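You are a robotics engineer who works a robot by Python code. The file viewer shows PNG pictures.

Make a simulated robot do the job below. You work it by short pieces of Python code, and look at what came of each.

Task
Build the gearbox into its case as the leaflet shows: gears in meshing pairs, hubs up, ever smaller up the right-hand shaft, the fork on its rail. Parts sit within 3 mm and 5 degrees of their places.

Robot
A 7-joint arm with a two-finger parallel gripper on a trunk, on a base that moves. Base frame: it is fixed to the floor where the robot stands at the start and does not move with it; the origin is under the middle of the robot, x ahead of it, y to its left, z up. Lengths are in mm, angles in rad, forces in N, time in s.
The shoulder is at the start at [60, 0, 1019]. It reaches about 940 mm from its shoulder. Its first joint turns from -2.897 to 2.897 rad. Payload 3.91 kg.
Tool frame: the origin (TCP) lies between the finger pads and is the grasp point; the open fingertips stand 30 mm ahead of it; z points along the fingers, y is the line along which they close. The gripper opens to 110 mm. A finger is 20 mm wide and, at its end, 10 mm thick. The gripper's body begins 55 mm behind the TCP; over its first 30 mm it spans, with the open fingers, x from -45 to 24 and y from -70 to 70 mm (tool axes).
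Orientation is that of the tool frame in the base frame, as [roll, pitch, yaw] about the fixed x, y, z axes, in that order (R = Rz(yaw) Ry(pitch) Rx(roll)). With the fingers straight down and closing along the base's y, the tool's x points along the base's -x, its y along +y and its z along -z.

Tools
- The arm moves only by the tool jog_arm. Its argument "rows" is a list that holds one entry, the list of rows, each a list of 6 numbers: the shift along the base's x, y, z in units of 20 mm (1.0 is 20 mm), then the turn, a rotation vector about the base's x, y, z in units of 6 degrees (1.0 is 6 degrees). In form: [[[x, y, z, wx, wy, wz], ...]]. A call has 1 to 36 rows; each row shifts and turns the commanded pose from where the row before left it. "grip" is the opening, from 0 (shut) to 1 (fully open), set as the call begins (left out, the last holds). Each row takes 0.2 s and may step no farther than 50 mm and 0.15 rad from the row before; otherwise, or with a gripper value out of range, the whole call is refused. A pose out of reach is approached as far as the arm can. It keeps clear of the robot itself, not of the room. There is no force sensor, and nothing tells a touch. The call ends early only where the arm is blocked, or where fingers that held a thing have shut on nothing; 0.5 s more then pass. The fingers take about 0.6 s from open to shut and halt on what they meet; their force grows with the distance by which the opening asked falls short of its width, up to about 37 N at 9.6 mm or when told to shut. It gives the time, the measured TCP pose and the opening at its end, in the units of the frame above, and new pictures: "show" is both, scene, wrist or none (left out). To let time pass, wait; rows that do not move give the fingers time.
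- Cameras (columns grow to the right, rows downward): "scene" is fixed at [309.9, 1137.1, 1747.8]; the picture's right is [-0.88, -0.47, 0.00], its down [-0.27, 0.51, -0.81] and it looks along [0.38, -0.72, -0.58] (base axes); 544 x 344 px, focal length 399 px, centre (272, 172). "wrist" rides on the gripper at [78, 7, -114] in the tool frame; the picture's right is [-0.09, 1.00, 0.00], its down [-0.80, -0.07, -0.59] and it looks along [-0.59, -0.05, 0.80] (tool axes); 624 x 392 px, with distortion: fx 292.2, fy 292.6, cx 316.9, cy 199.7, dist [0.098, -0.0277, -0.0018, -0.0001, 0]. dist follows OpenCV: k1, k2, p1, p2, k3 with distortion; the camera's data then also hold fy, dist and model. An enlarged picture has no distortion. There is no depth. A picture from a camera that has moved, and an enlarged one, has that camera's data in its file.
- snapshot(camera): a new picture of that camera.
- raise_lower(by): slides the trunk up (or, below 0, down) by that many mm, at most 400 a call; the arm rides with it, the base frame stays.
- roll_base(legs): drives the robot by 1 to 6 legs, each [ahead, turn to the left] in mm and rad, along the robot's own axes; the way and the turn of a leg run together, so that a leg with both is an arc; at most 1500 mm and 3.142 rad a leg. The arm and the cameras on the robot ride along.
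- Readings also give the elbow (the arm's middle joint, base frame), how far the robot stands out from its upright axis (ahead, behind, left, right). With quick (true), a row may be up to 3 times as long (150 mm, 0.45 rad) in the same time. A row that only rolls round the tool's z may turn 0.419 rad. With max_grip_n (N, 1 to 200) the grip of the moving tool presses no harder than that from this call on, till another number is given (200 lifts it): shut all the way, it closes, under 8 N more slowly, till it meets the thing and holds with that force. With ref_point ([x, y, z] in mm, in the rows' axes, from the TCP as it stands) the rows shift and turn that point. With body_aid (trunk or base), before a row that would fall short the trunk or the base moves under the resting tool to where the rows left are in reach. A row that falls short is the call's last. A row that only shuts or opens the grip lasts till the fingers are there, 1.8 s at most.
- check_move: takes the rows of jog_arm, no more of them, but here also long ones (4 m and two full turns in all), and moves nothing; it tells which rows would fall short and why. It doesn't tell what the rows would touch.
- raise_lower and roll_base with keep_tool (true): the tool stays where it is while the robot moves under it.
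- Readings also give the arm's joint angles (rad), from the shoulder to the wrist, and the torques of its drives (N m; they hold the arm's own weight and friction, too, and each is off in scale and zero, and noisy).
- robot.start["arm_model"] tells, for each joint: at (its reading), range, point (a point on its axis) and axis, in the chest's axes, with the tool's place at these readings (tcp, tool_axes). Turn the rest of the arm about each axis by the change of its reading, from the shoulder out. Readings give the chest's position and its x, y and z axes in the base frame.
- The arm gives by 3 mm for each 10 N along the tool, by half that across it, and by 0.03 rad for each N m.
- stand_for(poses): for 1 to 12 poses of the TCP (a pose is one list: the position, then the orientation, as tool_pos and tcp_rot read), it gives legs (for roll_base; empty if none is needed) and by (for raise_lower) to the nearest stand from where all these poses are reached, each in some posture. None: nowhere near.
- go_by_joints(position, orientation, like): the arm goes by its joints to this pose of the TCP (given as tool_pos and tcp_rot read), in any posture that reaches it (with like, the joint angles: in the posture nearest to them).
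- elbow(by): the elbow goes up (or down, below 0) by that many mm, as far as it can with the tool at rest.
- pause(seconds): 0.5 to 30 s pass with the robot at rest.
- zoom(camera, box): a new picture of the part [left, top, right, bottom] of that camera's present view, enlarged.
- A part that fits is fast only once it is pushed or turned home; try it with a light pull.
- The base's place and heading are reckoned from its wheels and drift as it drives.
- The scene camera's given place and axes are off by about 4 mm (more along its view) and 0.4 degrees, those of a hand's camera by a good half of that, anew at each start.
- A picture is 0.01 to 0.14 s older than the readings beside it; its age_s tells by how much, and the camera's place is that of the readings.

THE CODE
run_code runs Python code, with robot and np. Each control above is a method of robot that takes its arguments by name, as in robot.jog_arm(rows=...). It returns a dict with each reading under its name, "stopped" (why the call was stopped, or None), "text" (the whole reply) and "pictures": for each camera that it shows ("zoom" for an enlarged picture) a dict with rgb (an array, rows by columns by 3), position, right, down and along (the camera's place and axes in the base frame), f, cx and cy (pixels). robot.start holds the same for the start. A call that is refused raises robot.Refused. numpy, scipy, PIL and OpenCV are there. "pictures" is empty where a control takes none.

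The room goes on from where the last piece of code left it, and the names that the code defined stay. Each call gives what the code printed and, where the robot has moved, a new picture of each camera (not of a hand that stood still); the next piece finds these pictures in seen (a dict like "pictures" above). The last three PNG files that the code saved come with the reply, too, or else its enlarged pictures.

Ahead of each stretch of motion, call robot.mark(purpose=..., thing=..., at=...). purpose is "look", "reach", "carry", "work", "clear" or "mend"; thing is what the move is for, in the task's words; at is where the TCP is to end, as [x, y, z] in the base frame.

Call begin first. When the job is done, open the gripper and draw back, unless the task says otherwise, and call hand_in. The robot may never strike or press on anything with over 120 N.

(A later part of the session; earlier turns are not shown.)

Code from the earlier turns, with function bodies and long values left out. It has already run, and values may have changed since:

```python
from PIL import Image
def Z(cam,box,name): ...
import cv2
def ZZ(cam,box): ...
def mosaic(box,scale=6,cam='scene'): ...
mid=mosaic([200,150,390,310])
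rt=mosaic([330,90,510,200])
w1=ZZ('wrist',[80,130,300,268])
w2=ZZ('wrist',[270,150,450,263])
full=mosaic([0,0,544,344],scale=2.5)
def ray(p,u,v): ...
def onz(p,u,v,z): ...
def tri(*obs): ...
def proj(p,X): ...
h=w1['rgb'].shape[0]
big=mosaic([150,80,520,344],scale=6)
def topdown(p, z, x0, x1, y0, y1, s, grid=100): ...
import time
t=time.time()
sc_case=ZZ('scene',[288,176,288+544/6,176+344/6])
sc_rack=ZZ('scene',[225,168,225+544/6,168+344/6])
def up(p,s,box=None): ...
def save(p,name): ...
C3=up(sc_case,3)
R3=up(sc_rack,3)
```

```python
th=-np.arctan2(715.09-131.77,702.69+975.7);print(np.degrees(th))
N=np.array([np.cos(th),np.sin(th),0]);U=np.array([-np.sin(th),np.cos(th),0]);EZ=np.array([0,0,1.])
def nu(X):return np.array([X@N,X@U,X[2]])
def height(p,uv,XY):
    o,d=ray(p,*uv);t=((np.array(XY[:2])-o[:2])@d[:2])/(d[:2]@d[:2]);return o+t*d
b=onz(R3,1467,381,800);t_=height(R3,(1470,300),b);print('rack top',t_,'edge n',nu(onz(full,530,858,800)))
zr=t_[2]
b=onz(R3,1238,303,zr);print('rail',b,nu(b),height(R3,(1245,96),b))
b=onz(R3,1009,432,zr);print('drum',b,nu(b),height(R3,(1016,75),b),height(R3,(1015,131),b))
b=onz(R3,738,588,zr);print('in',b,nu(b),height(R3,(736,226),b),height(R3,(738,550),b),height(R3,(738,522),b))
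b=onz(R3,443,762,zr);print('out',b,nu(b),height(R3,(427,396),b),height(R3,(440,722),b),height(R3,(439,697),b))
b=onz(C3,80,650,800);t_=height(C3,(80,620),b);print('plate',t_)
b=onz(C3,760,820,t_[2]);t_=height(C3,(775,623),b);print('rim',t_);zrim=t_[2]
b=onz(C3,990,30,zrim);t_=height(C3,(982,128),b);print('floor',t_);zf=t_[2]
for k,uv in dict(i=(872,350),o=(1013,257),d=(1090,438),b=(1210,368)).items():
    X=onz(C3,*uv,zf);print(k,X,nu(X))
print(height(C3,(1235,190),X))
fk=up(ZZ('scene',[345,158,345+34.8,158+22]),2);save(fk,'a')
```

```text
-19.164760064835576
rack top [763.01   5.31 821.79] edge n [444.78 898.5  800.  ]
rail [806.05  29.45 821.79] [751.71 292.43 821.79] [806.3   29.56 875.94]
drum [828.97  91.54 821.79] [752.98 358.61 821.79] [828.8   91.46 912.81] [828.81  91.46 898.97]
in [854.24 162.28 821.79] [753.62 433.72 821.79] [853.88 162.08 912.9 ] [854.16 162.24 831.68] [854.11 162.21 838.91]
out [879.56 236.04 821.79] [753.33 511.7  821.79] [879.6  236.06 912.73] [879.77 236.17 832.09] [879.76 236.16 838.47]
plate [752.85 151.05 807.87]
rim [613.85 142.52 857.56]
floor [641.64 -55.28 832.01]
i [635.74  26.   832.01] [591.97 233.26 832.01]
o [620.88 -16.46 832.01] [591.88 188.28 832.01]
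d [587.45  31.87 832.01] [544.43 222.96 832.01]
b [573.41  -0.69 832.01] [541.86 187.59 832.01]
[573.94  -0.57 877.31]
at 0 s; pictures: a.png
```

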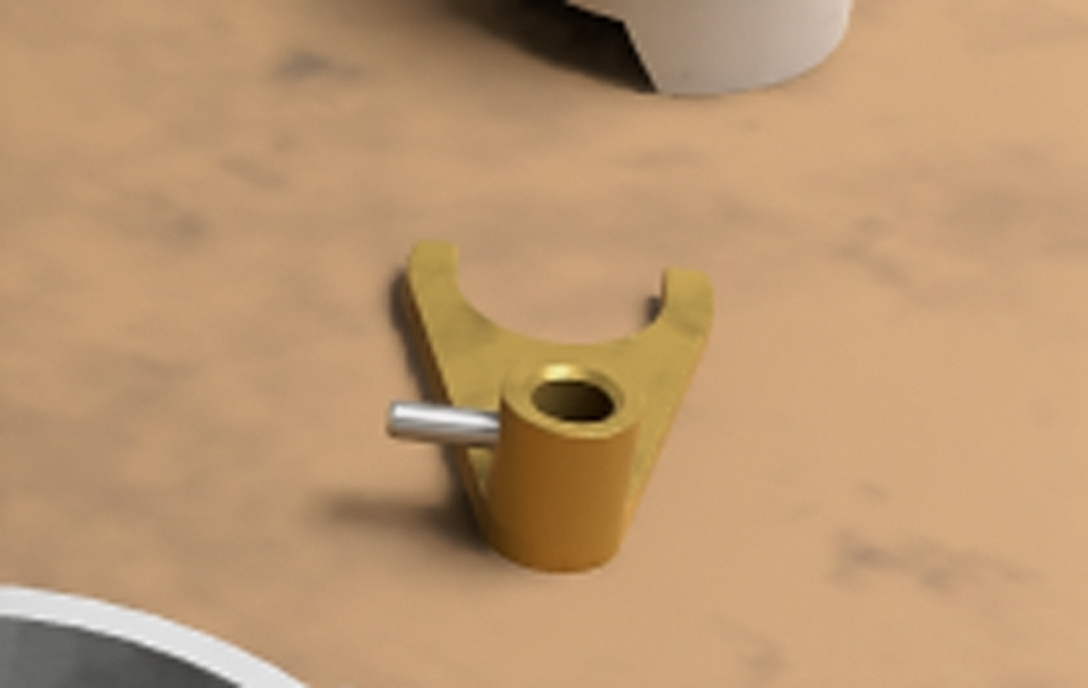

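```python
from scipy.spatial.transform import Rotation as Rot
from scipy.optimize import least_squares
def wmos(box=(0,0,624,260),scale=4):
    l,t,r,b=box
    W,H=int((r-l)*scale),int((b-t)*scale)
    out=np.zeros((H,W,3),np.float32);wt=np.zeros((H,W),np.float32)
    w,h=624/scale,392/scale
    nx=1 if r-l<=w else int(np.ceil((r-l-w)/(w*0.85)))+1
    ny=1 if b-t<=h else int(np.ceil((b-t-h)/(h*0.85)))+1
    F=292.2*scale;CX=(316.9-l)*scale;CY=(199.7-t)*scale
    for x in np.linspace(l,max(l,r-w),nx):
        for y in np.linspace(t,max(t,b-h),ny):
            x=min(x,624-w);y=min(y,392-h)
            p=ZZ('wrist',[float(x),float(y),float(x+w),float(y+h)])
            s=F/p['f']
            M=np.array([[s,0,CX-s*p['cx']+0.5*s-0.5],[0,s,CY-s*p['cy']+0.5*s-0.5]])
            hh,ww=p['rgb'].shape[:2]
            m=np.minimum.outer(np.minimum(np.arange(hh)+1,hh-np.arange(hh)),np.minimum(np.arange(ww)+1,ww-np.arange(ww))).astype(np.float32)
            out+=cv2.warpAffine(p['rgb'].astype(np.float32)*m[...,None],M,(W,H))
            wt+=cv2.warpAffine(m,M,(W,H))
    out=(out/np.maximum(wt,1e-3)[...,None]).clip(0,255).astype(np.uint8)
    q=dict(p);q.update(rgb=out,f=F,cx=CX,cy=CY)
    return q
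V={}
V['start']=wmos(scale=3)
LOG=[robot.start]
def rep(r):
    LOG.append(r)
    X=np.array(r['tool_pos'])
    print('t',r['clock'],'stopped',r['stopped'],'pos',X,'nu',nu(X),'rot',r['tcp_rot'],'w',r['width'])
    print('  q',r['joint angles'],'tau',r['joint torques'])
    return r
robot.mark(purpose='reach',thing='left-hand shaft',at=[854,162,918])
r=robot.roll_base(legs=[[321,float(np.pi/2+th)]]);rep(r);print(r['text'])
V['A0']=wmos(scale=3);save(V['A0'],'a')
```

```text
t 3.5 stopped None pos [ 682.6  164.5 1118.4] nu [ 590.77  379.47 1118.4 ] rot [-3.141, 0.0, -1.922] w 110.0
  q [1.412, 0.101, 0.033, 1.777, -0.003, 1.265, -1.377] tau [0.3, -10.42, 0.38, -6.82, 0.06, 0.01, 0.06]
clock: 3.5
tool_pos: [682.6, 164.5, 1118.4]
tcp_rot: [-3.141, 0.0, -1.922]
width: 110.0
joint angles: [1.412, 0.101, 0.033, 1.777, -0.003, 1.265, -1.377]
joint torques: [0.3, -10.42, 0.38, -6.82, 0.06, 0.01, 0.06]
elbow: [340.6, 220.3, 1392.6]
trunk travel left (down, up): [-464.0, 146.0]
robot x, y, heading: [244.7, 173.8, 1.22]
stands out: [250.0, 254.0, 258.0, 483.0]
chest position: [246.8, 175.2, 1018.0]
chest axes: [[0.3426, 0.9395, 0.0002], [-0.9395, 0.3426, 0.0001], [0.0, -0.0002, 1.0]]
cut short: leg 1
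at 4 s; pictures: scene, wrist, a.png
```

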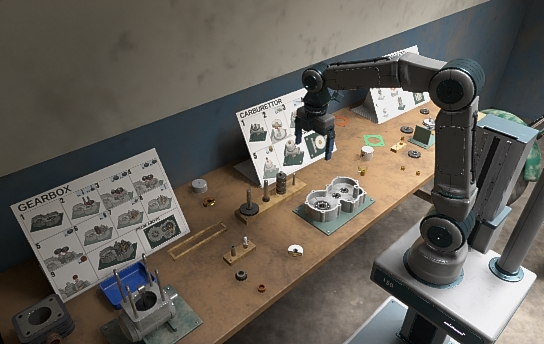

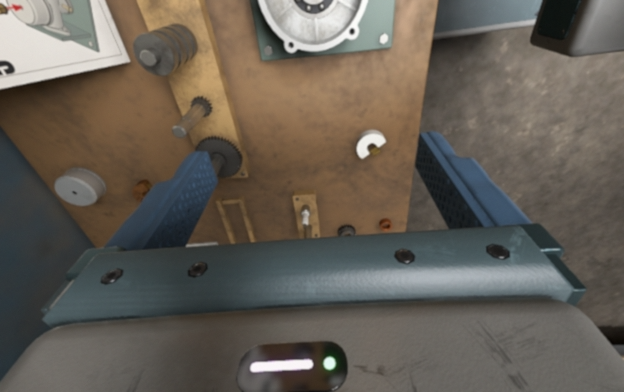

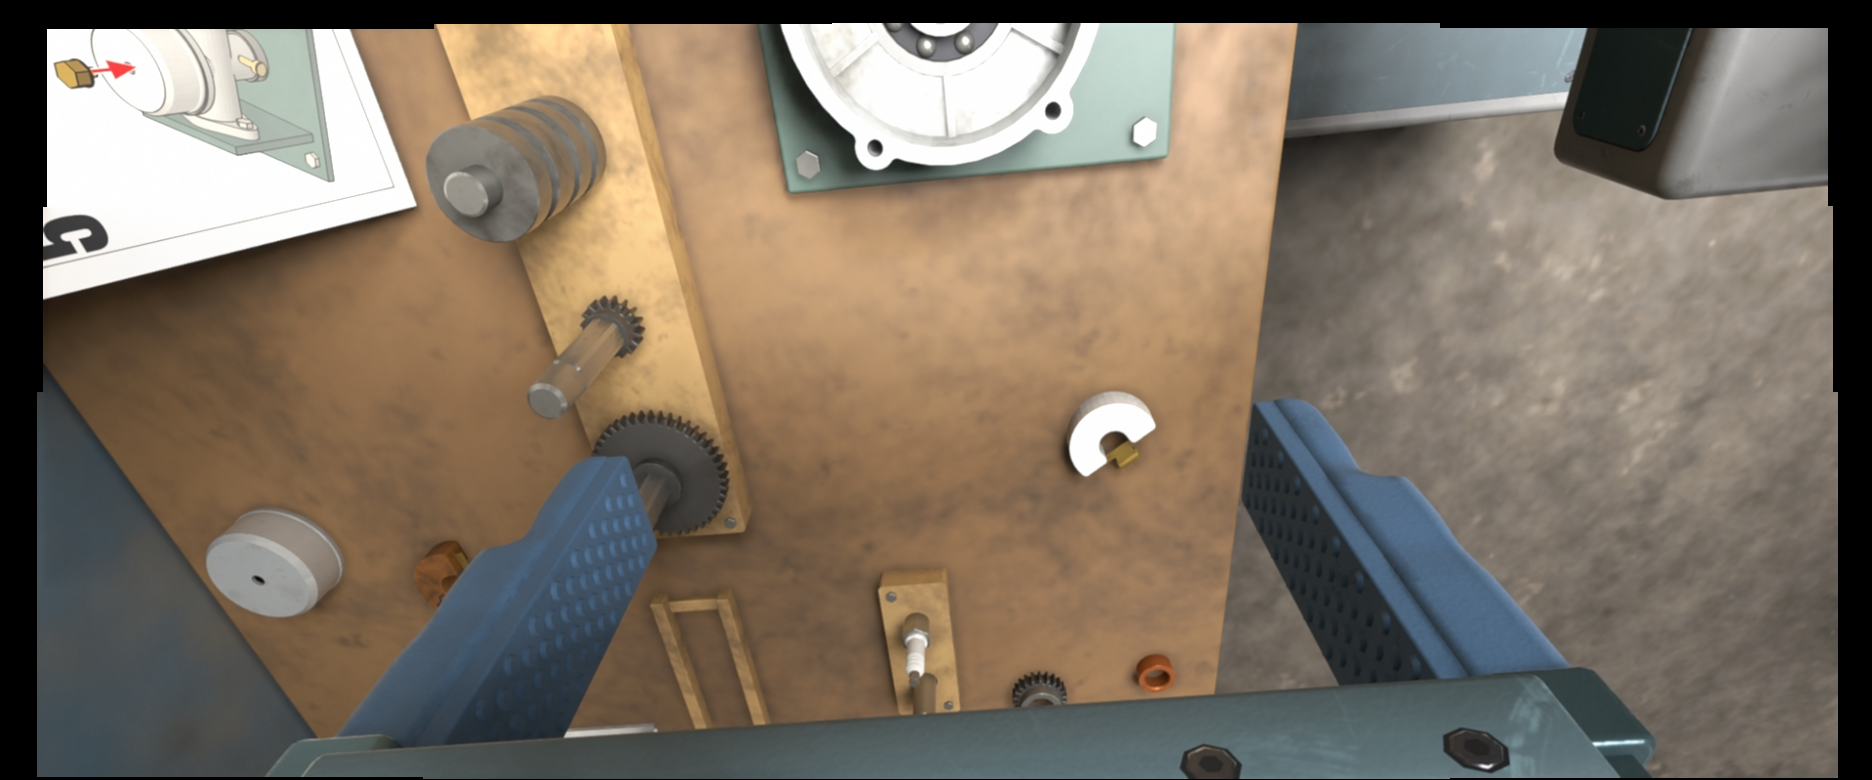

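```python
A0=V['A0']
for k,a,b in [('in',(R3,736,226),(A0,547,400)),('drum',(R3,1016,75),(A0,465,194)),('h1',(C3,339,479),(A0,875,147)),('h2',(C3,629,638),(A0,1053,110)),('bolt1',(C3,159,602),(A0,807,166)),('bolt2',(C3,724,985),(A0,1145,133)),('spacer',(mid,370,821),(A0,1156,679))]:
    X,e=tri(a,b);print(k,X,nu(X),e)
def TR(r):return np.array(r['tool_pos']),Rot.from_euler('xyz',r['tcp_rot']).as_matrix()
def cam_in_tool(p,r):
    t,R=TR(r);q=dict(p)
    q.update(position=R.T@(p['position']-t),right=R.T@p['right'],down=R.T@p['down'],along=R.T@p['along']);return q
np.set_printoptions(precision=4)
for p,rr in [(V['start'],robot.start),(A0,r)]:
    q=cam_in_tool(p,rr);print(q['position'],q['right'],q['down'],q['along'])
np.set_printoptions(precision=2)
for uv in [(626,457),(657,546),(1254,404),(1242,495)]:print(onz(q,*uv,30))
f1=up(ZZ('wrist',[160,135,264,200]),2);f2=up(ZZ('wrist',[380,120,484,185]),2)
save(f1,'a');save(f2,'b')
save(mosaic([280,40,544,344],scale=3),'c')
```

```text
in [856.46 156.53 907.82] [757.61 429.02 907.82] [0.61, 0.61]
drum [831.51  84.99 907.4 ] [757.53 353.25 907.4 ] [0.55, 0.55]
h1 [704.43 138.04 853.52] [620.07 361.64 853.52] [0.6, 0.6]
h2 [637.12 155.41 854.11] [550.79 355.96 854.11] [0.61, 0.61]
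bolt1 [741.62 137.3  806.49] [655.44 373.16 806.49] [0.32, 0.32]
bolt2 [601.95 187.63 807.88] [506.99 374.84 807.88] [0.01, 0.01]
spacer [689.08 493.74 806.74] [488.8  692.59 806.74] [2.19, 2.19]
[  77.8893    7.1219 -114.9737] [-0.087   0.9963 -0.0001] [-0.8017 -0.0702 -0.5935] [-0.5913 -0.0515  0.8048]
[  76.6766    6.0255 -113.9036] [-0.0855  0.9964  0.0009] [-0.8006 -0.0682 -0.5954] [-0.5932 -0.0516  0.8034]
[  7.61 -59.5   30.  ]
[-11.82 -59.36  30.  ]
[ 8.33 53.41 30.  ]
[-9.98 53.35 30.  ]
at 4 s; pictures: a.png, b.png, c.png
```

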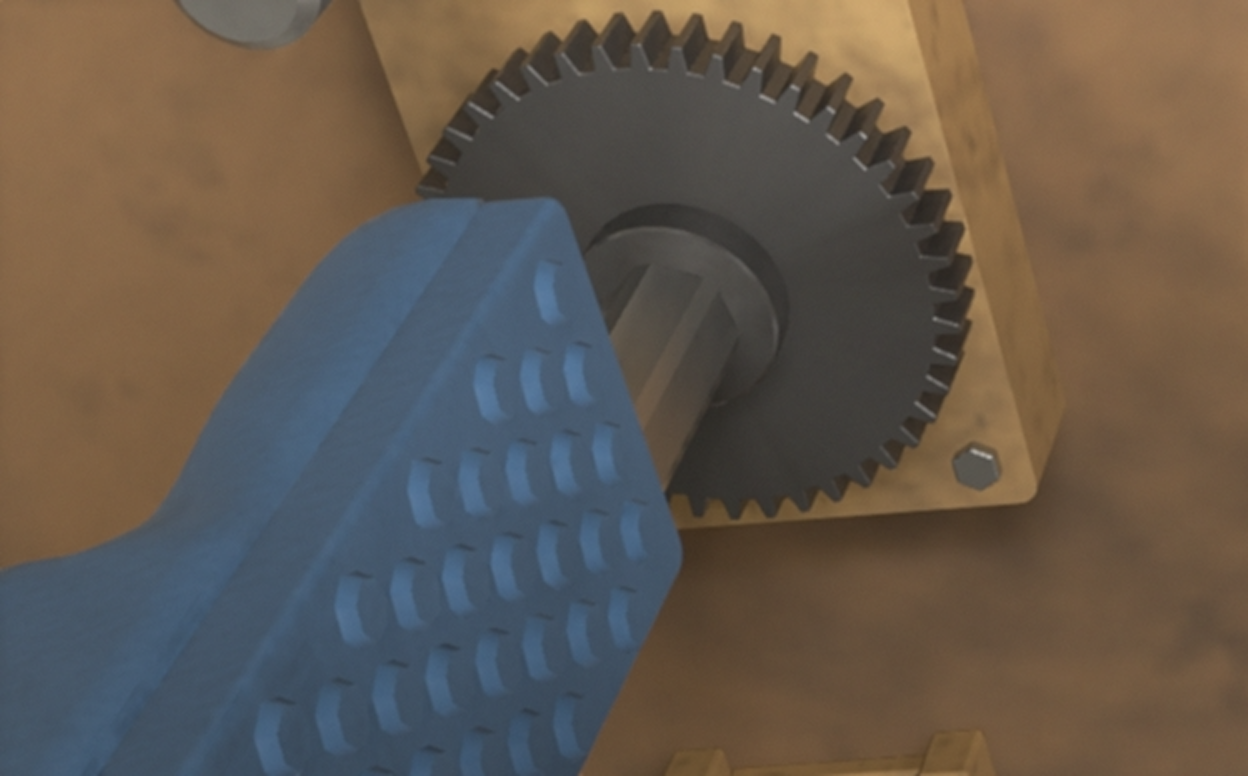

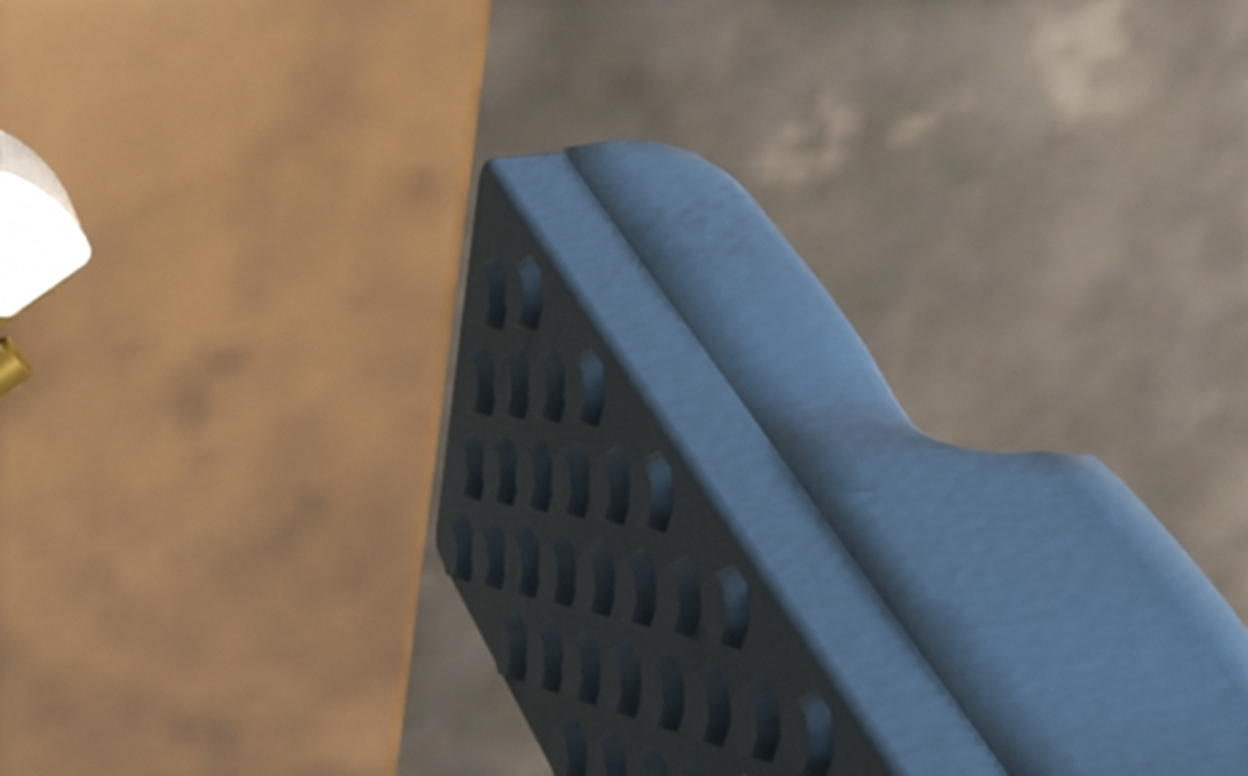

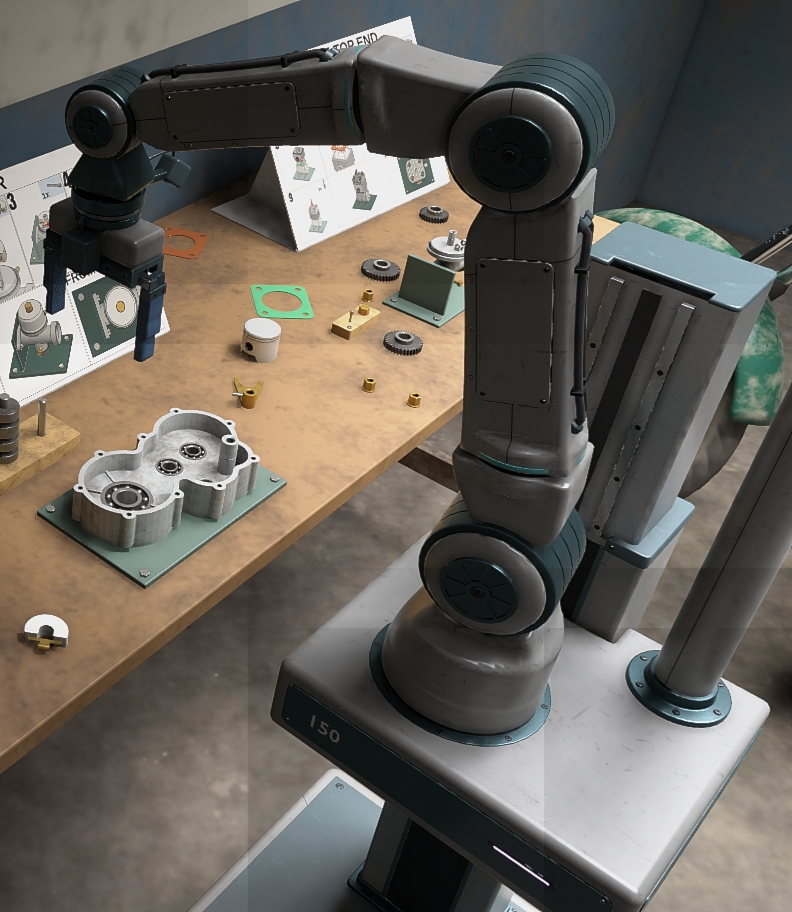

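```python
def Rdown(yaw):return Rot.from_euler('z',yaw).as_matrix()@np.diag([-1.,1,-1])
def P(n,u,z):return n*N+u*U+z*EZ
def smooth_path(pts,rad=30):
    pts=[np.array(p,float) for p in pts];out=[pts[0]]
    for i in range(1,len(pts)-1):
        a,b,c=pts[i-1],pts[i],pts[i+1];la=np.linalg.norm(b-a);lc=np.linalg.norm(c-b)
        rr=rad[i-1] if hasattr(rad,'__len__') else rad
        ra=min(rr,la*(0.9 if i==1 else 0.5));rc=min(rr,lc*(0.9 if i==len(pts)-2 else 0.5))
        p0=b+(a-b)/la*ra;p2=b+(c-b)/lc*rc
        for t in np.linspace(0,1,12):out.append((1-t)**2*p0+2*t*(1-t)*b+t*t*p2)
    out.append(pts[-1]);out=np.array(out)
    s=np.r_[0,np.cumsum(np.linalg.norm(np.diff(out,axis=0),axis=1))]
    return out,s
def plan(pts,rv=(0,0,0),vmax=42,acc=12,rad=30,rot_span=(0,0),vend=None):
    # rows along a rounded polyline; turn rv spread over the path except rot_span mm at its start / end
    path,s=smooth_path(pts,rad);L=s[-1];rv=np.array(rv,float);ang=np.linalg.norm(rv)
    if L<1e-3:
        n=max(1,int(np.ceil(ang/0.08)));return [[0,0,0]+list(rv/n/np.radians(6))]*n
    s0,s1=rot_span[0],L-rot_span[1]
    g=np.linspace(0,L,2001);gm=(g[1:]+g[:-1])/2
    v=np.minimum(vmax,np.minimum(np.sqrt(2*acc*gm),np.sqrt(2*acc*(L-gm))))
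    if ang>1e-6:
        m=(gm>=s0)&(gm<=s1);v[m]=np.minimum(v[m],0.14*(s1-s0)/ang)
    T=np.r_[0,np.cumsum(np.diff(g)/v)];n=max(1,int(np.ceil(T[-1])))
    sk=np.interp(np.linspace(0,T[-1],n+1),T,g)
    pk=np.stack([np.interp(sk,s,path[:,i]) for i in range(3)],1)
    fk=np.clip((sk-s0)/(s1-s0),0,1)
    return [[float(x) for x in np.r_[d/20,rv*f/np.radians(6)]] for d,f in zip(np.diff(pk,axis=0),np.diff(fk))]
CMD={'p':np.array(r['tool_pos'],float),'R':TR(r)[1]}
HIST=[]
def record(r):
    p=robot.snapshot(camera='wrist')['pictures']['wrist']
    Rc=np.stack([p['right'],p['down'],p['along']],1);u_,_,v_=np.linalg.svd(Rc)
    HIST.append(dict(cmd=CMD['p'].copy(),cmdR=CMD['R'].copy(),r=r,cp=np.array(p['position']),cR=u_@v_))
    t,R=TR(r)
    print('  read-cmd',t-CMD['p'],'rot mrad',1000*Rot.from_matrix(R@CMD['R'].T).as_rotvec(),'cam in cmd',CMD['R'].T@(p['position']-CMD['p']),'cam in read',R.T@(p['position']-t))
record(r)
def run(rows,**kw):
    for i in range(0,len(rows),36):
        part=rows[i:i+36]
        r=robot.jog_arm(rows=[part],**kw)
        for w in part:
            CMD['p']=CMD['p']+20*np.array(w[:3]);CMD['R']=Rot.from_rotvec(np.radians(6)*np.array(w[3:])).as_matrix()@CMD['R']
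        rep(r);extra=[l for l in r['text'].split('\n') if l.split(':')[0] not in robot.start]
        print('  rows',len(part),extra,'trunk',r['trunk travel left (down, up)'])
        if r['stopped']:break
    record(r);return r
def go(pts,R=None,grip=None,force=None,check=False,**kw):
    rv=np.zeros(3) if R is None else Rot.from_matrix(R@CMD['R'].T).as_rotvec()
    rows=plan([CMD['p']]+list(pts),rv,**kw)
    if check:
        print(len(rows),robot.check_move(rows=[rows[:36]])['text']);return
    k={}
    if grip is not None:k['grip']=grip/110
    if force is not None:k['max_grip_n']=force
    return run(rows,**k)
tgt=P(756,430,958)
go([P(750,428,1010),tgt],Rdown(th),check=True)
robot.mark(purpose='reach',thing='left-hand shaft',at=[855,158,913])
r=go([P(750,428,1010),tgt],Rdown(th),grip=40,rot_span=(0,20))
V['A1']=wmos((100,0,540,240),scale=3);save(V['A1'],'a')
```

```text
read-cmd [0. 0. 0.] rot mrad [0. 0. 0.] cam in cmd [  76.68    6.03 -113.9 ] cam in read [  76.68    6.03 -113.9 ]
13 every row is in reach
t 6.8 stopped None pos [855.8 158.4 957.6] nu [756.37 430.57 957.6 ] rot [-3.141, -0.003, 2.81] w 40.2
  q [1.21, 0.684, -0.216, 1.381, 0.154, 1.096, 0.105] tau [0.09, -20.97, -1.15, -6.15, 0.02, 0.04, -0.07]
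  rows 14 ["joints allow a turn about the tool's z of: [3.316, -3.84]"] trunk [-464.0, 146.0]
  read-cmd [ 0.54  0.42 -0.4 ] rot mrad [0.42 3.03 2.9 ] cam in cmd [  76.99    8.09 -113.5 ] cam in read [  77.68    7.68 -113.67]
at 7 s; pictures: scene, wrist, a.png
```

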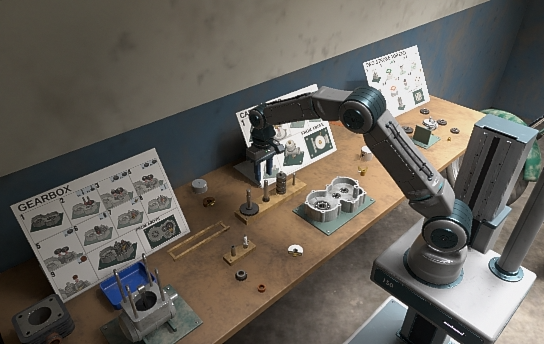

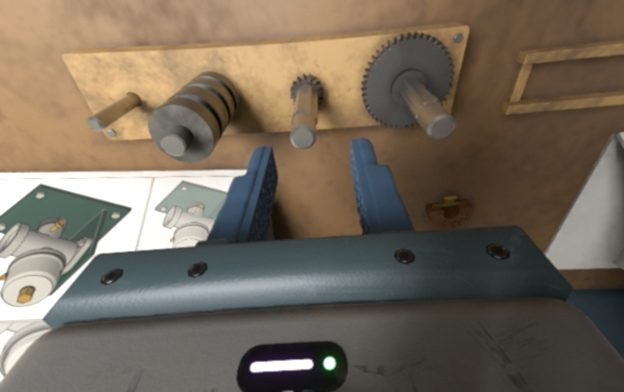

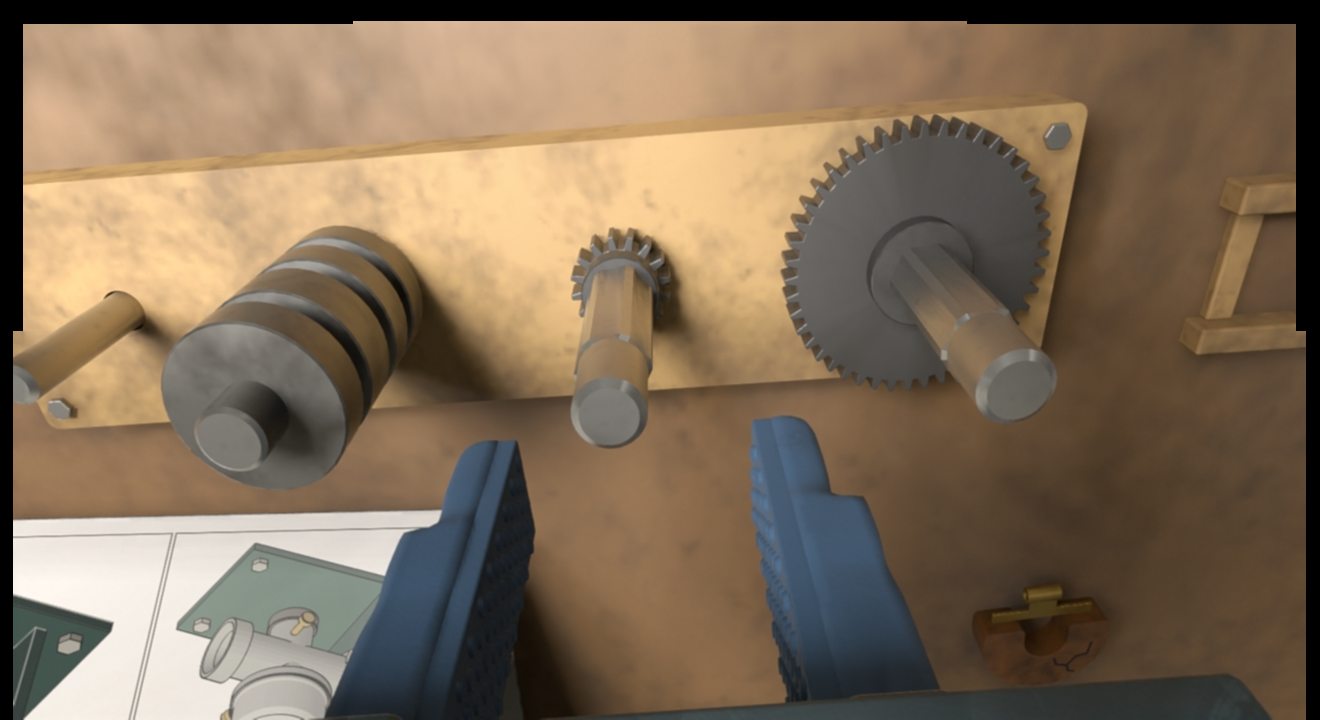

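```python
V['A1']=A1=wmos((60,10,500,240),scale=6)
F1=up(A1,2,[1060,780,1960,1320]);save(F1,'a')
S1=mosaic([225,130,315,225]);save(up(S1,2),'b')
```

```text
at 7 s; pictures: a.png, b.png
```

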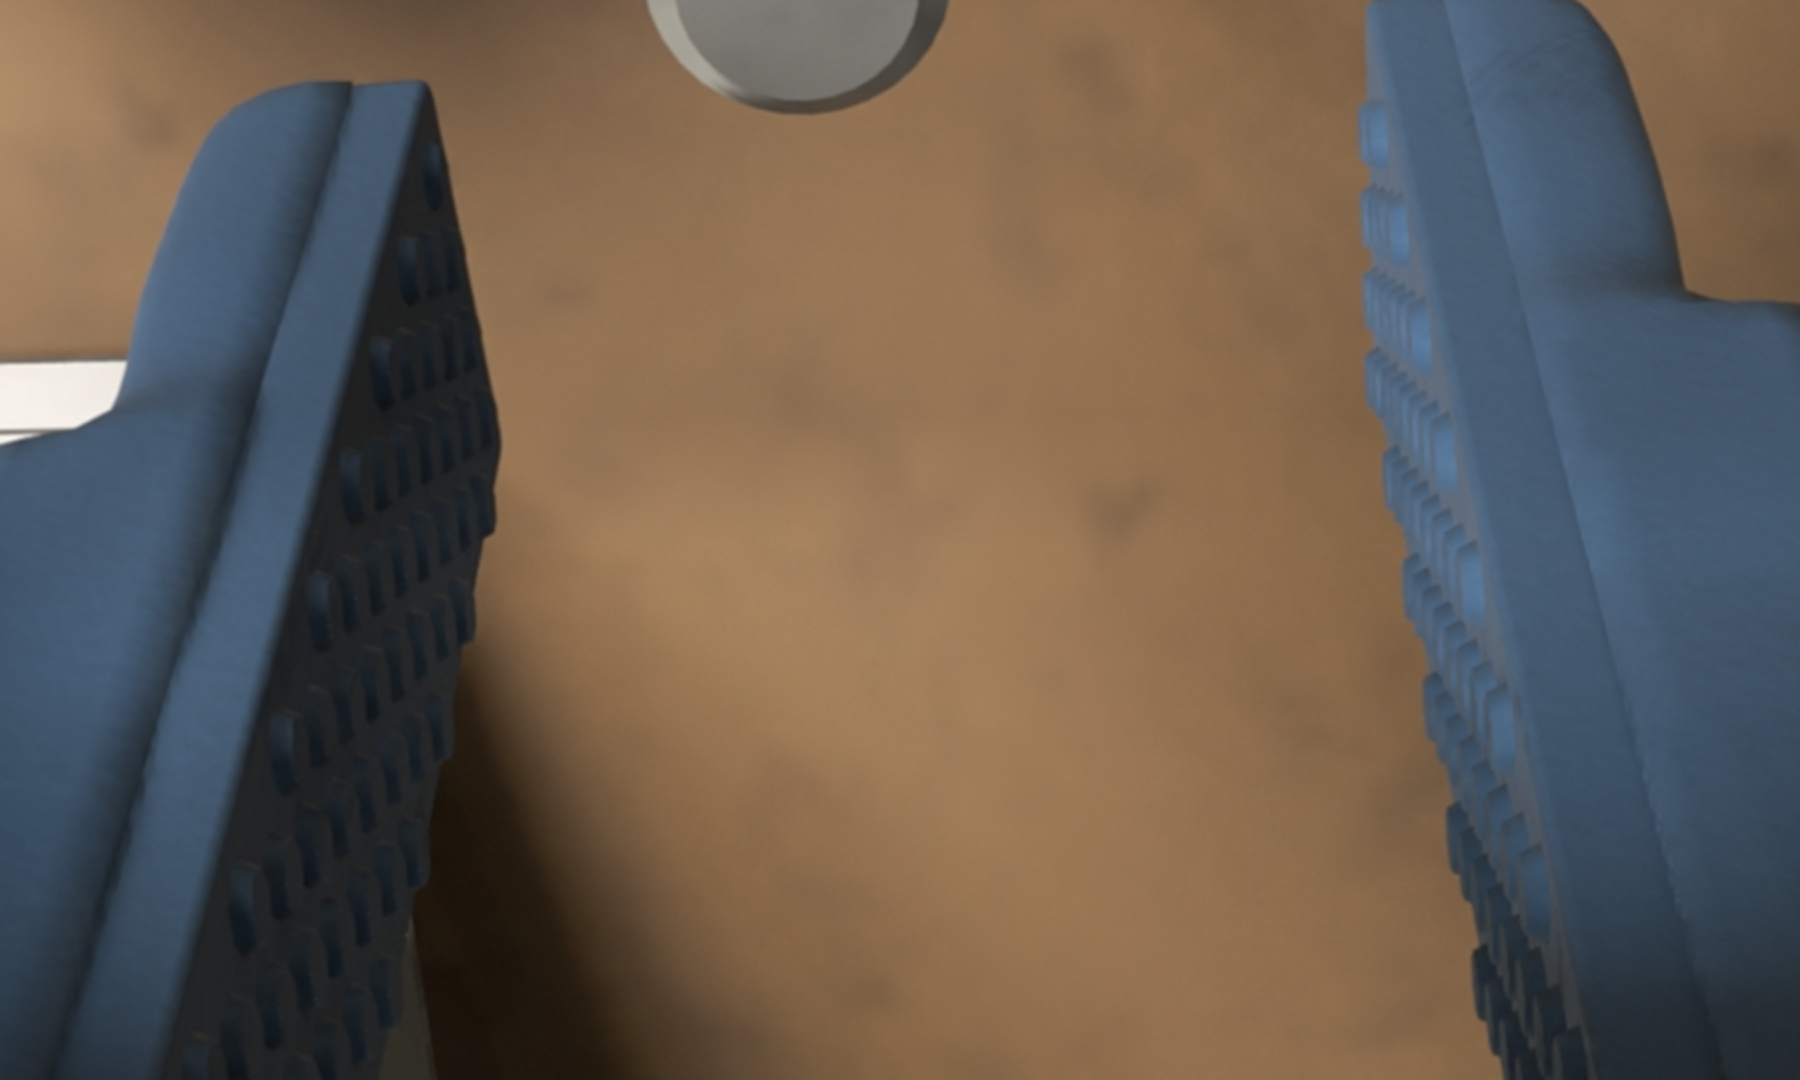

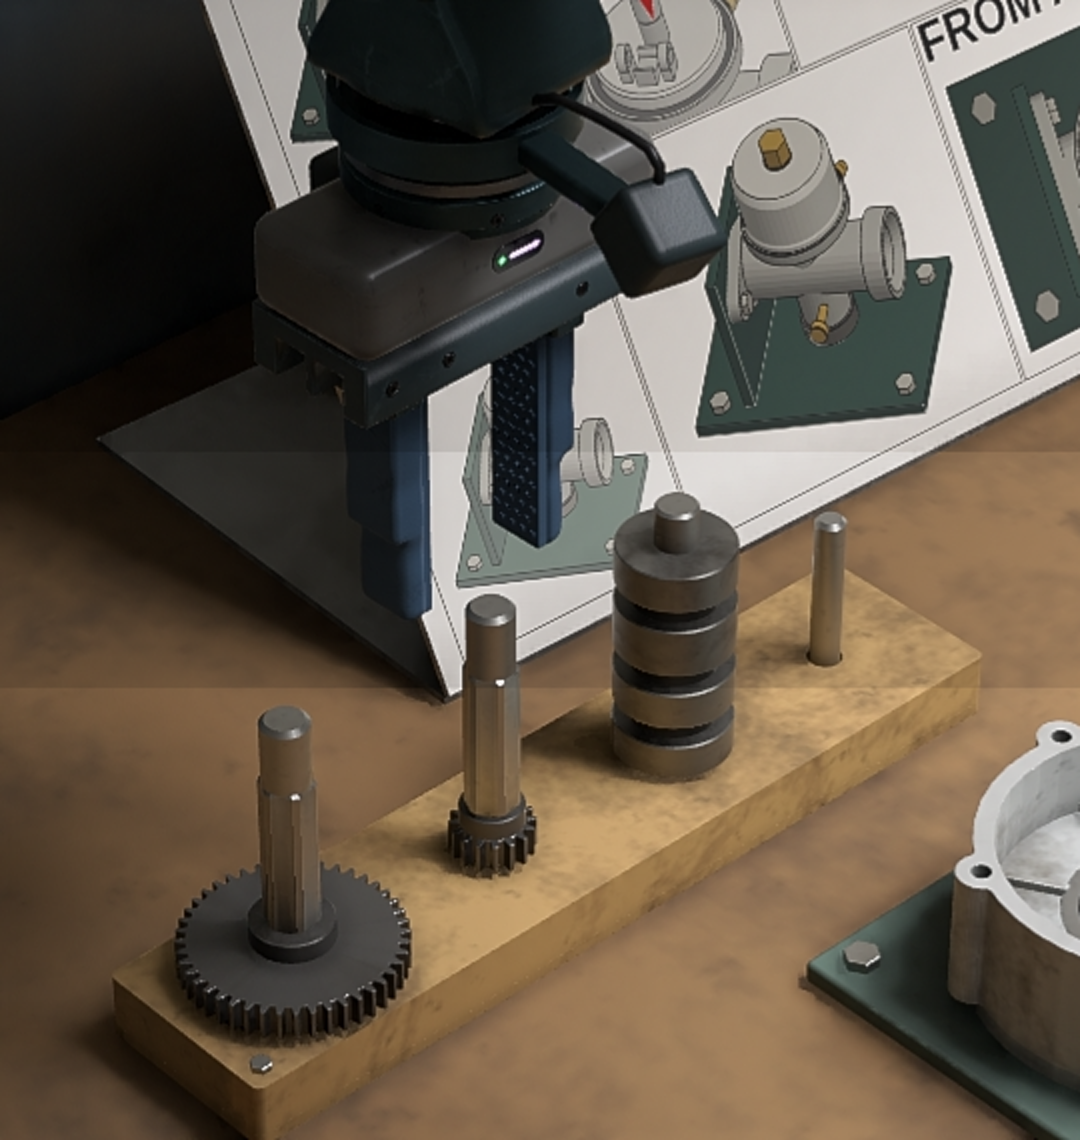

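```python
def camR(p):
    u_,_,v_=np.linalg.svd(np.stack([p['right'],p['down'],p['along']],1));return u_@v_
def withpose(p,c,Rc):
    q=dict(p);q.update(position=np.array(c),right=Rc[:,0],down=Rc[:,1],along=Rc[:,2]);return q
def given_he():
    cs=[];Rs=[]
    L=[(robot.start,np.array(V['start']['position']),camR(V['start']))]+[(h['r'],h['cp'],h['cR']) for h in HIST]
    for rr,c,Rc in L:
        t,R=TR(rr);cs.append(R.T@(c-t));Rs.append(R.T@Rc)
    return np.mean(cs,0),Rot.from_matrix(Rs).mean().as_matrix()
gc,gR=given_he();print(gc)
E=[(F1,40,-1,'ni',[(421,90),(350,365),(178,1075)]),(F1,40,-1,'tn',[(360,85),(420,80)]),(F1,40,-1,'ti',[(432,92),(500,435)]),(F1,40,-1,'fi',[(500,447),(478,560),(430,810)]),
(F1,40,1,'ni',[(1382,10),(1590,1050)]),(F1,40,1,'ti',[(1368,15),(1367,90)]),
(f1,110,-1,'ni',[(547,212),(225,776)]),(f1,110,-1,'tn',[(490,201),(550,198)]),(f1,110,-1,'ti',[(563,207),(681,545)]),(f1,110,-1,'fi',[(680,575),(578,776)]),
(f2,110,1,'tn',[(495,158),(560,153)]),(f2,110,1,'ni',[(492,165),(890,776)]),(f2,110,1,'ti',[(481,175),(437,535)]),(f2,110,1,'fi',[(441,560),(556,776)])]
def res(x):
    c=gc+x[:3];Rc=Rot.from_rotvec(x[3:6]/1000).as_matrix()@gR;hw,bump=x[6],x[7];o=[]
    for p,w,s,k,pts in E:
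        y=s*(w/2+bump)
        a,d={'ni':([hw,y,0],[0,0,1]),'fi':([-hw,y,0],[0,0,1]),'tn':([hw,0,29.8],[0,1,0]),'ti':([0,y,29.8],[1,0,0])}[k]
        for uv in pts:
            oo,dd=ray(withpose(p,c,Rc),*uv);n_=np.cross(dd,d);o.append((oo-a)@n_/np.linalg.norm(n_)/0.12)
    return np.r_[o,x[:3]/2.5,x[3:6]/4,(hw-9.8)/0.5,(bump-0.7)/0.5]
s=least_squares(res,np.r_[np.zeros(6),10,.5]);print(s.x,'\n',s.fun,'\n',np.sqrt(np.diag(np.linalg.inv(s.jac.T@s.jac))))
HEc=gc+s.x[:3];HER=Rot.from_rotvec(s.x[3:6]/1000).as_matrix()@gR
def toolpose(p):
    R=camR(p)@gR.T;return np.array(p['position'])-R@gc,R
def corr(p):
    t,R=toolpose(p);return withpose(p,t+R@HEc,R@HER)
A1v=up(A1,0.6);save(A1v,'a')
```

```text
[  77.41    6.94 -114.18]
[  2.43   1.99   1.32  -2.83 -13.63   4.16   9.72   1.13] 
 [-1.34 -1.38  1.25 -0.15 -0.11  0.75  0.13 -0.24 -0.59 -1.03  3.28 -1.93 -1.01 -2.04 -1.1   4.44 -0.74  0.04 -0.13 -0.61  1.4  -1.01  0.35  0.54
  1.26  1.05  0.06  0.56 -0.85  0.06  0.97  0.79  0.53 -0.71 -3.41  1.04 -0.16  0.85] 
 [0.34 0.19 0.31 1.03 2.35 0.93 0.06 0.06]
at 7 s; pictures: a.png
```

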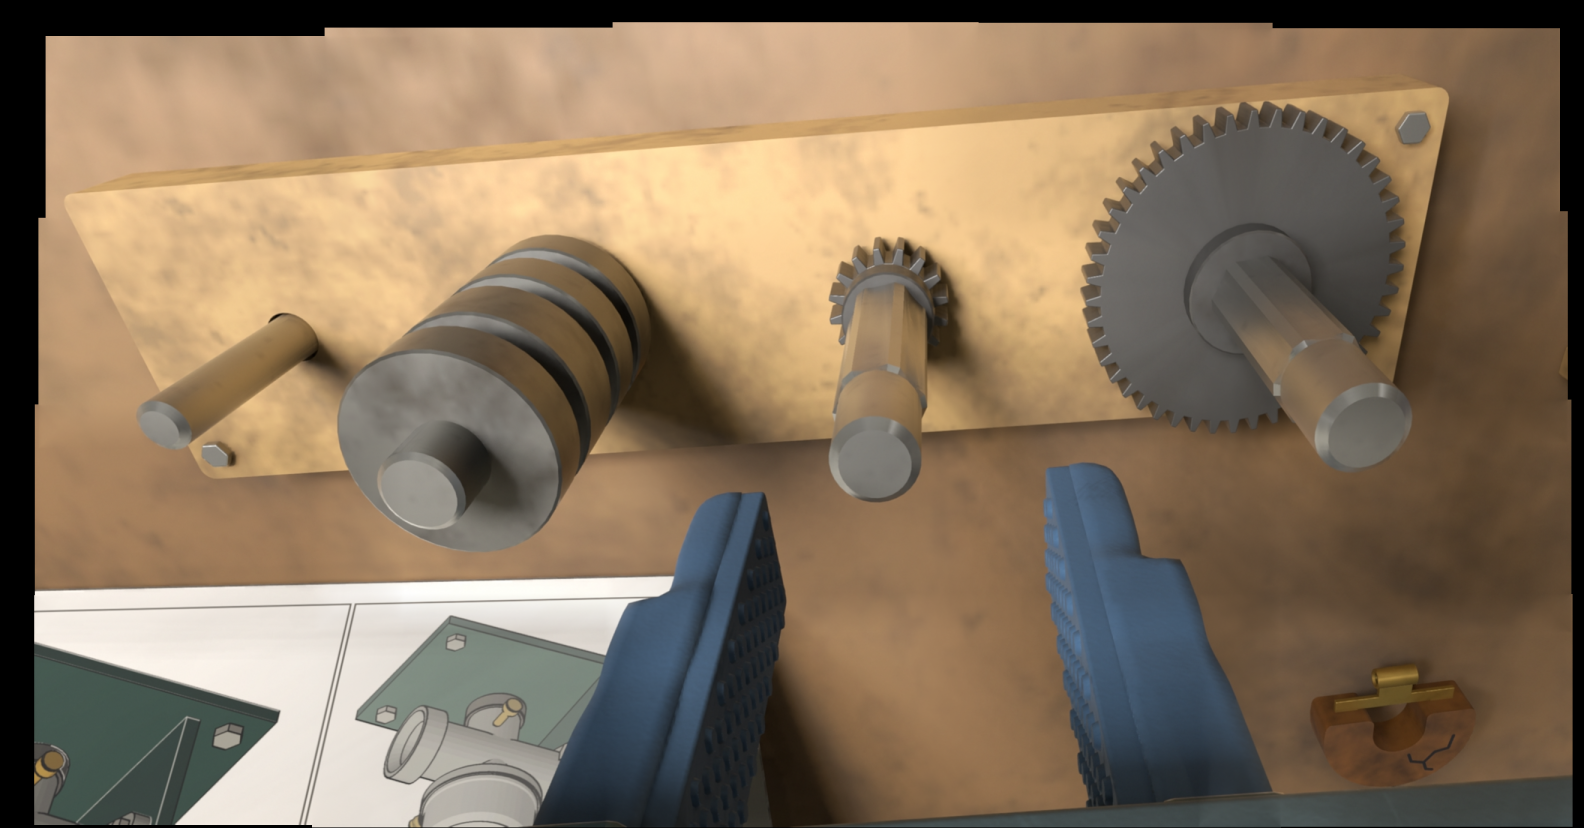

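```python
from scipy.ndimage import map_coordinates,gaussian_filter1d
DBG=[]
def samp(p,X):
    uv=proj(p,X)-0.5
    return np.stack([map_coordinates(p['rgb'][...,c],[uv[...,1],uv[...,0]],order=1,output=np.float32,mode='nearest') for c in range(3)],-1)
def cfit(p,C,r,search=0.7,pol=0,arcs=((0,360),),fixr=False,label='',it=3):
    # horizontal circle; arcs in degrees from the direction towards the camera; pol=+1: brighter outside
    C=np.array(C,float);d=p['position']-C;a0=np.arctan2(d[1],d[0]);px=np.linalg.norm(d)/p['f']
    a=a0+np.radians(np.concatenate([np.arange(s,e,3.) for s,e in arcs]));D=np.stack([np.cos(a),np.sin(a),0*a],1)
    for k in range(it):
        sr=search if k==0 else max(search*0.6,1.5*px)
        t=np.arange(-sr-2*px,sr+2*px,px/4)
        I=samp(p,C+D[:,None]*(r+t)[None,:,None]);G=gaussian_filter1d(I,3,axis=1,order=1)
        g=np.linalg.norm(G,axis=2) if pol==0 else pol*G.sum(2)
        g=g*(np.abs(t)<=sr);j=g.argmax(1);w=np.sqrt(np.clip(g.max(1)/(np.median(g.max(1))+1e-6),0,1.5))
        Q=C+D*(r+t[j])[:,None]
        f=lambda x:w*(np.hypot(Q[:,0]-x[0],Q[:,1]-x[1])-(r if fixr else x[2]))
        s=least_squares(f,[C[0],C[1],r],loss='soft_l1',f_scale=px*0.5);s=least_squares(f,s.x,loss='cauchy',f_scale=px*0.5)
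        C[:2]=s.x[:2];r=r if fixr else s.x[2]
    uv=proj(p,C);R_=r/px*1.6+6;sc=130/R_
    q=up(p,sc,[uv[0]-R_,uv[1]-R_,uv[0]+R_,uv[1]+R_]);im=np.zeros((260,260,3),np.uint8);g=q['rgb'][:260,:260];im[:g.shape[0],:g.shape[1]]=g
    for x in proj(q,(C+D*r)[::3]):cv2.circle(im,(int(x[0]),int(x[1])),1,(255,0,0),-1)
    e=np.median(np.abs(s.fun));cv2.putText(im,'%s r%.2f e%.2f'%(label,r,e),(2,12),0,0.45,(0,255,0));DBG.append(im)
    return C,r
def dbg(name='a',n=6):
    L=DBG[:];DBG.clear();n=min(n,len(L))
    while len(L)%n:L.append(L[0]*0)
    save(np.vstack([np.hstack(L[i:i+n]) for i in range(0,len(L),n)]),name)
VIEW={};OBS=[];PAR={};PRIOR={}
def addview(name,p,stand):VIEW[name]=dict(c=np.array(p['position']),R=camR(p),stand=stand)
def obs(view,p,uv,pt,X0,sig,rname=None,rr=None):
    names=(pt[0]+'.x',pt[0]+'.y',pt[1])
    for k,v in zip(names,X0):PAR.setdefault(k,float(v))
    if rname:PAR.setdefault(rname,rr*abs(p['position'][2]-X0[2]))
    OBS[:]=[o for o in OBS if not(o[0]==view and o[1]==names and o[4]==rname)]
    OBS.append((view,names,np.array([(uv[0]-p['cx'])/p['f'],(uv[1]-p['cy'])/p['f']]),sig/p['f'],rname,rr))
def pobs(view,p,uv,pt,z,sig=1.0):obs(view,p,uv,pt,onz(p,*uv,z),sig)
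def cobs(view,p,uv,pt,z,r,sig=0.4,rname=None,**kw):
    C,r=cfit(p,onz(p,*uv,z) if len(uv)==2 else uv,r,label=view+' '+pt[0],**kw)
    obs(view,p,proj(p,C),pt,C,sig,rname,r/abs(p['position'][2]-C[2]));return C,r
addview('scene',R3,'scene');addview('A0',A0,'A');addview('A1',A1,'A');addview('start',V['start'],'S')
k=1/0.6
cobs('A1',A1,(875*k,464*k),('rin','ztop'),910,6,sig=0.6,search=0.5)
cobs('A1',A1,(1367*k,431*k),('rout','ztop'),910,6,sig=0.6,search=0.5)
cobs('A1',A1,(419*k,493*k),('rdrum','zdtop'),910,5.8,sig=0.6,search=0.5)
cobs('A1',A1,(164*k,428*k),('rrail','zrail'),874,3.6,sig=0.8,search=0.5)
cobs('A1',A1,(448*k,448*k),('rdrum','zdbody'),896,17.7,sig=0.8,search=1.5,arcs=[(110,250)])
cobs('A1',A1,(1251*k,292*k),('rout','zrhub'),837,13,sig=0.8,search=1)
pobs('A1',A1,(1414*k,128*k),('rb1','zrb'),822,1.5);pobs('A1',A1,(215*k,455*k),('rb2','zrb'),822,1.5)
cobs('A0',A0,(547,402),('rin','ztop'),910,6,search=0.6);cobs('A0',A0,(465,194),('rdrum','zdtop'),910,5.8,search=0.6)
pobs('A0',f1,(976,469),('rb1','zrb'),822,2)
for uv,pt,z in [((736,226),('rin','ztop'),912),((427,396),('rout','ztop'),912),((1016,74),('rdrum','zdtop'),912),((1245,96),('rrail','zrail'),876),((391,910),('rb1','zrb'),824)]:pobs('scene',R3,uv,pt,z,1.5)
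HOLES={'h1':(339,479),'h2':(629,638),'h3':(918,515),'h4':(1171,465),'h5':(1375,302),'h6':(1231,93),'h7':(911,19),'h8':(716,174),'h9':(458,277)}
for h_,uv in HOLES.items():cobs('scene',sc_case,np.array(uv)/3,(h_,'zrim'),857,3.2,sig=0.3,pol=1,search=1)
cobs('A0',A0,(875,147),('h1','zrim'),855,3.2,pol=1,search=1);cobs('A0',A0,(1053,110),('h2','zrim'),855,3.2,pol=1,search=1)
for nm,a,b in [('pb1',(159,603),(807,166)),('pb2',(724,985),(1145,133))]:
    pobs('scene',C3,a,(nm,'zpb'),810,1.5);pobs('A0',A0,b,(nm,'zpb'),810,1)
pobs('scene',C3,(1504,421),('pb3','zpb'),810,1.5)
dbg()
```

```text
at 7 s; pictures: a.png
```

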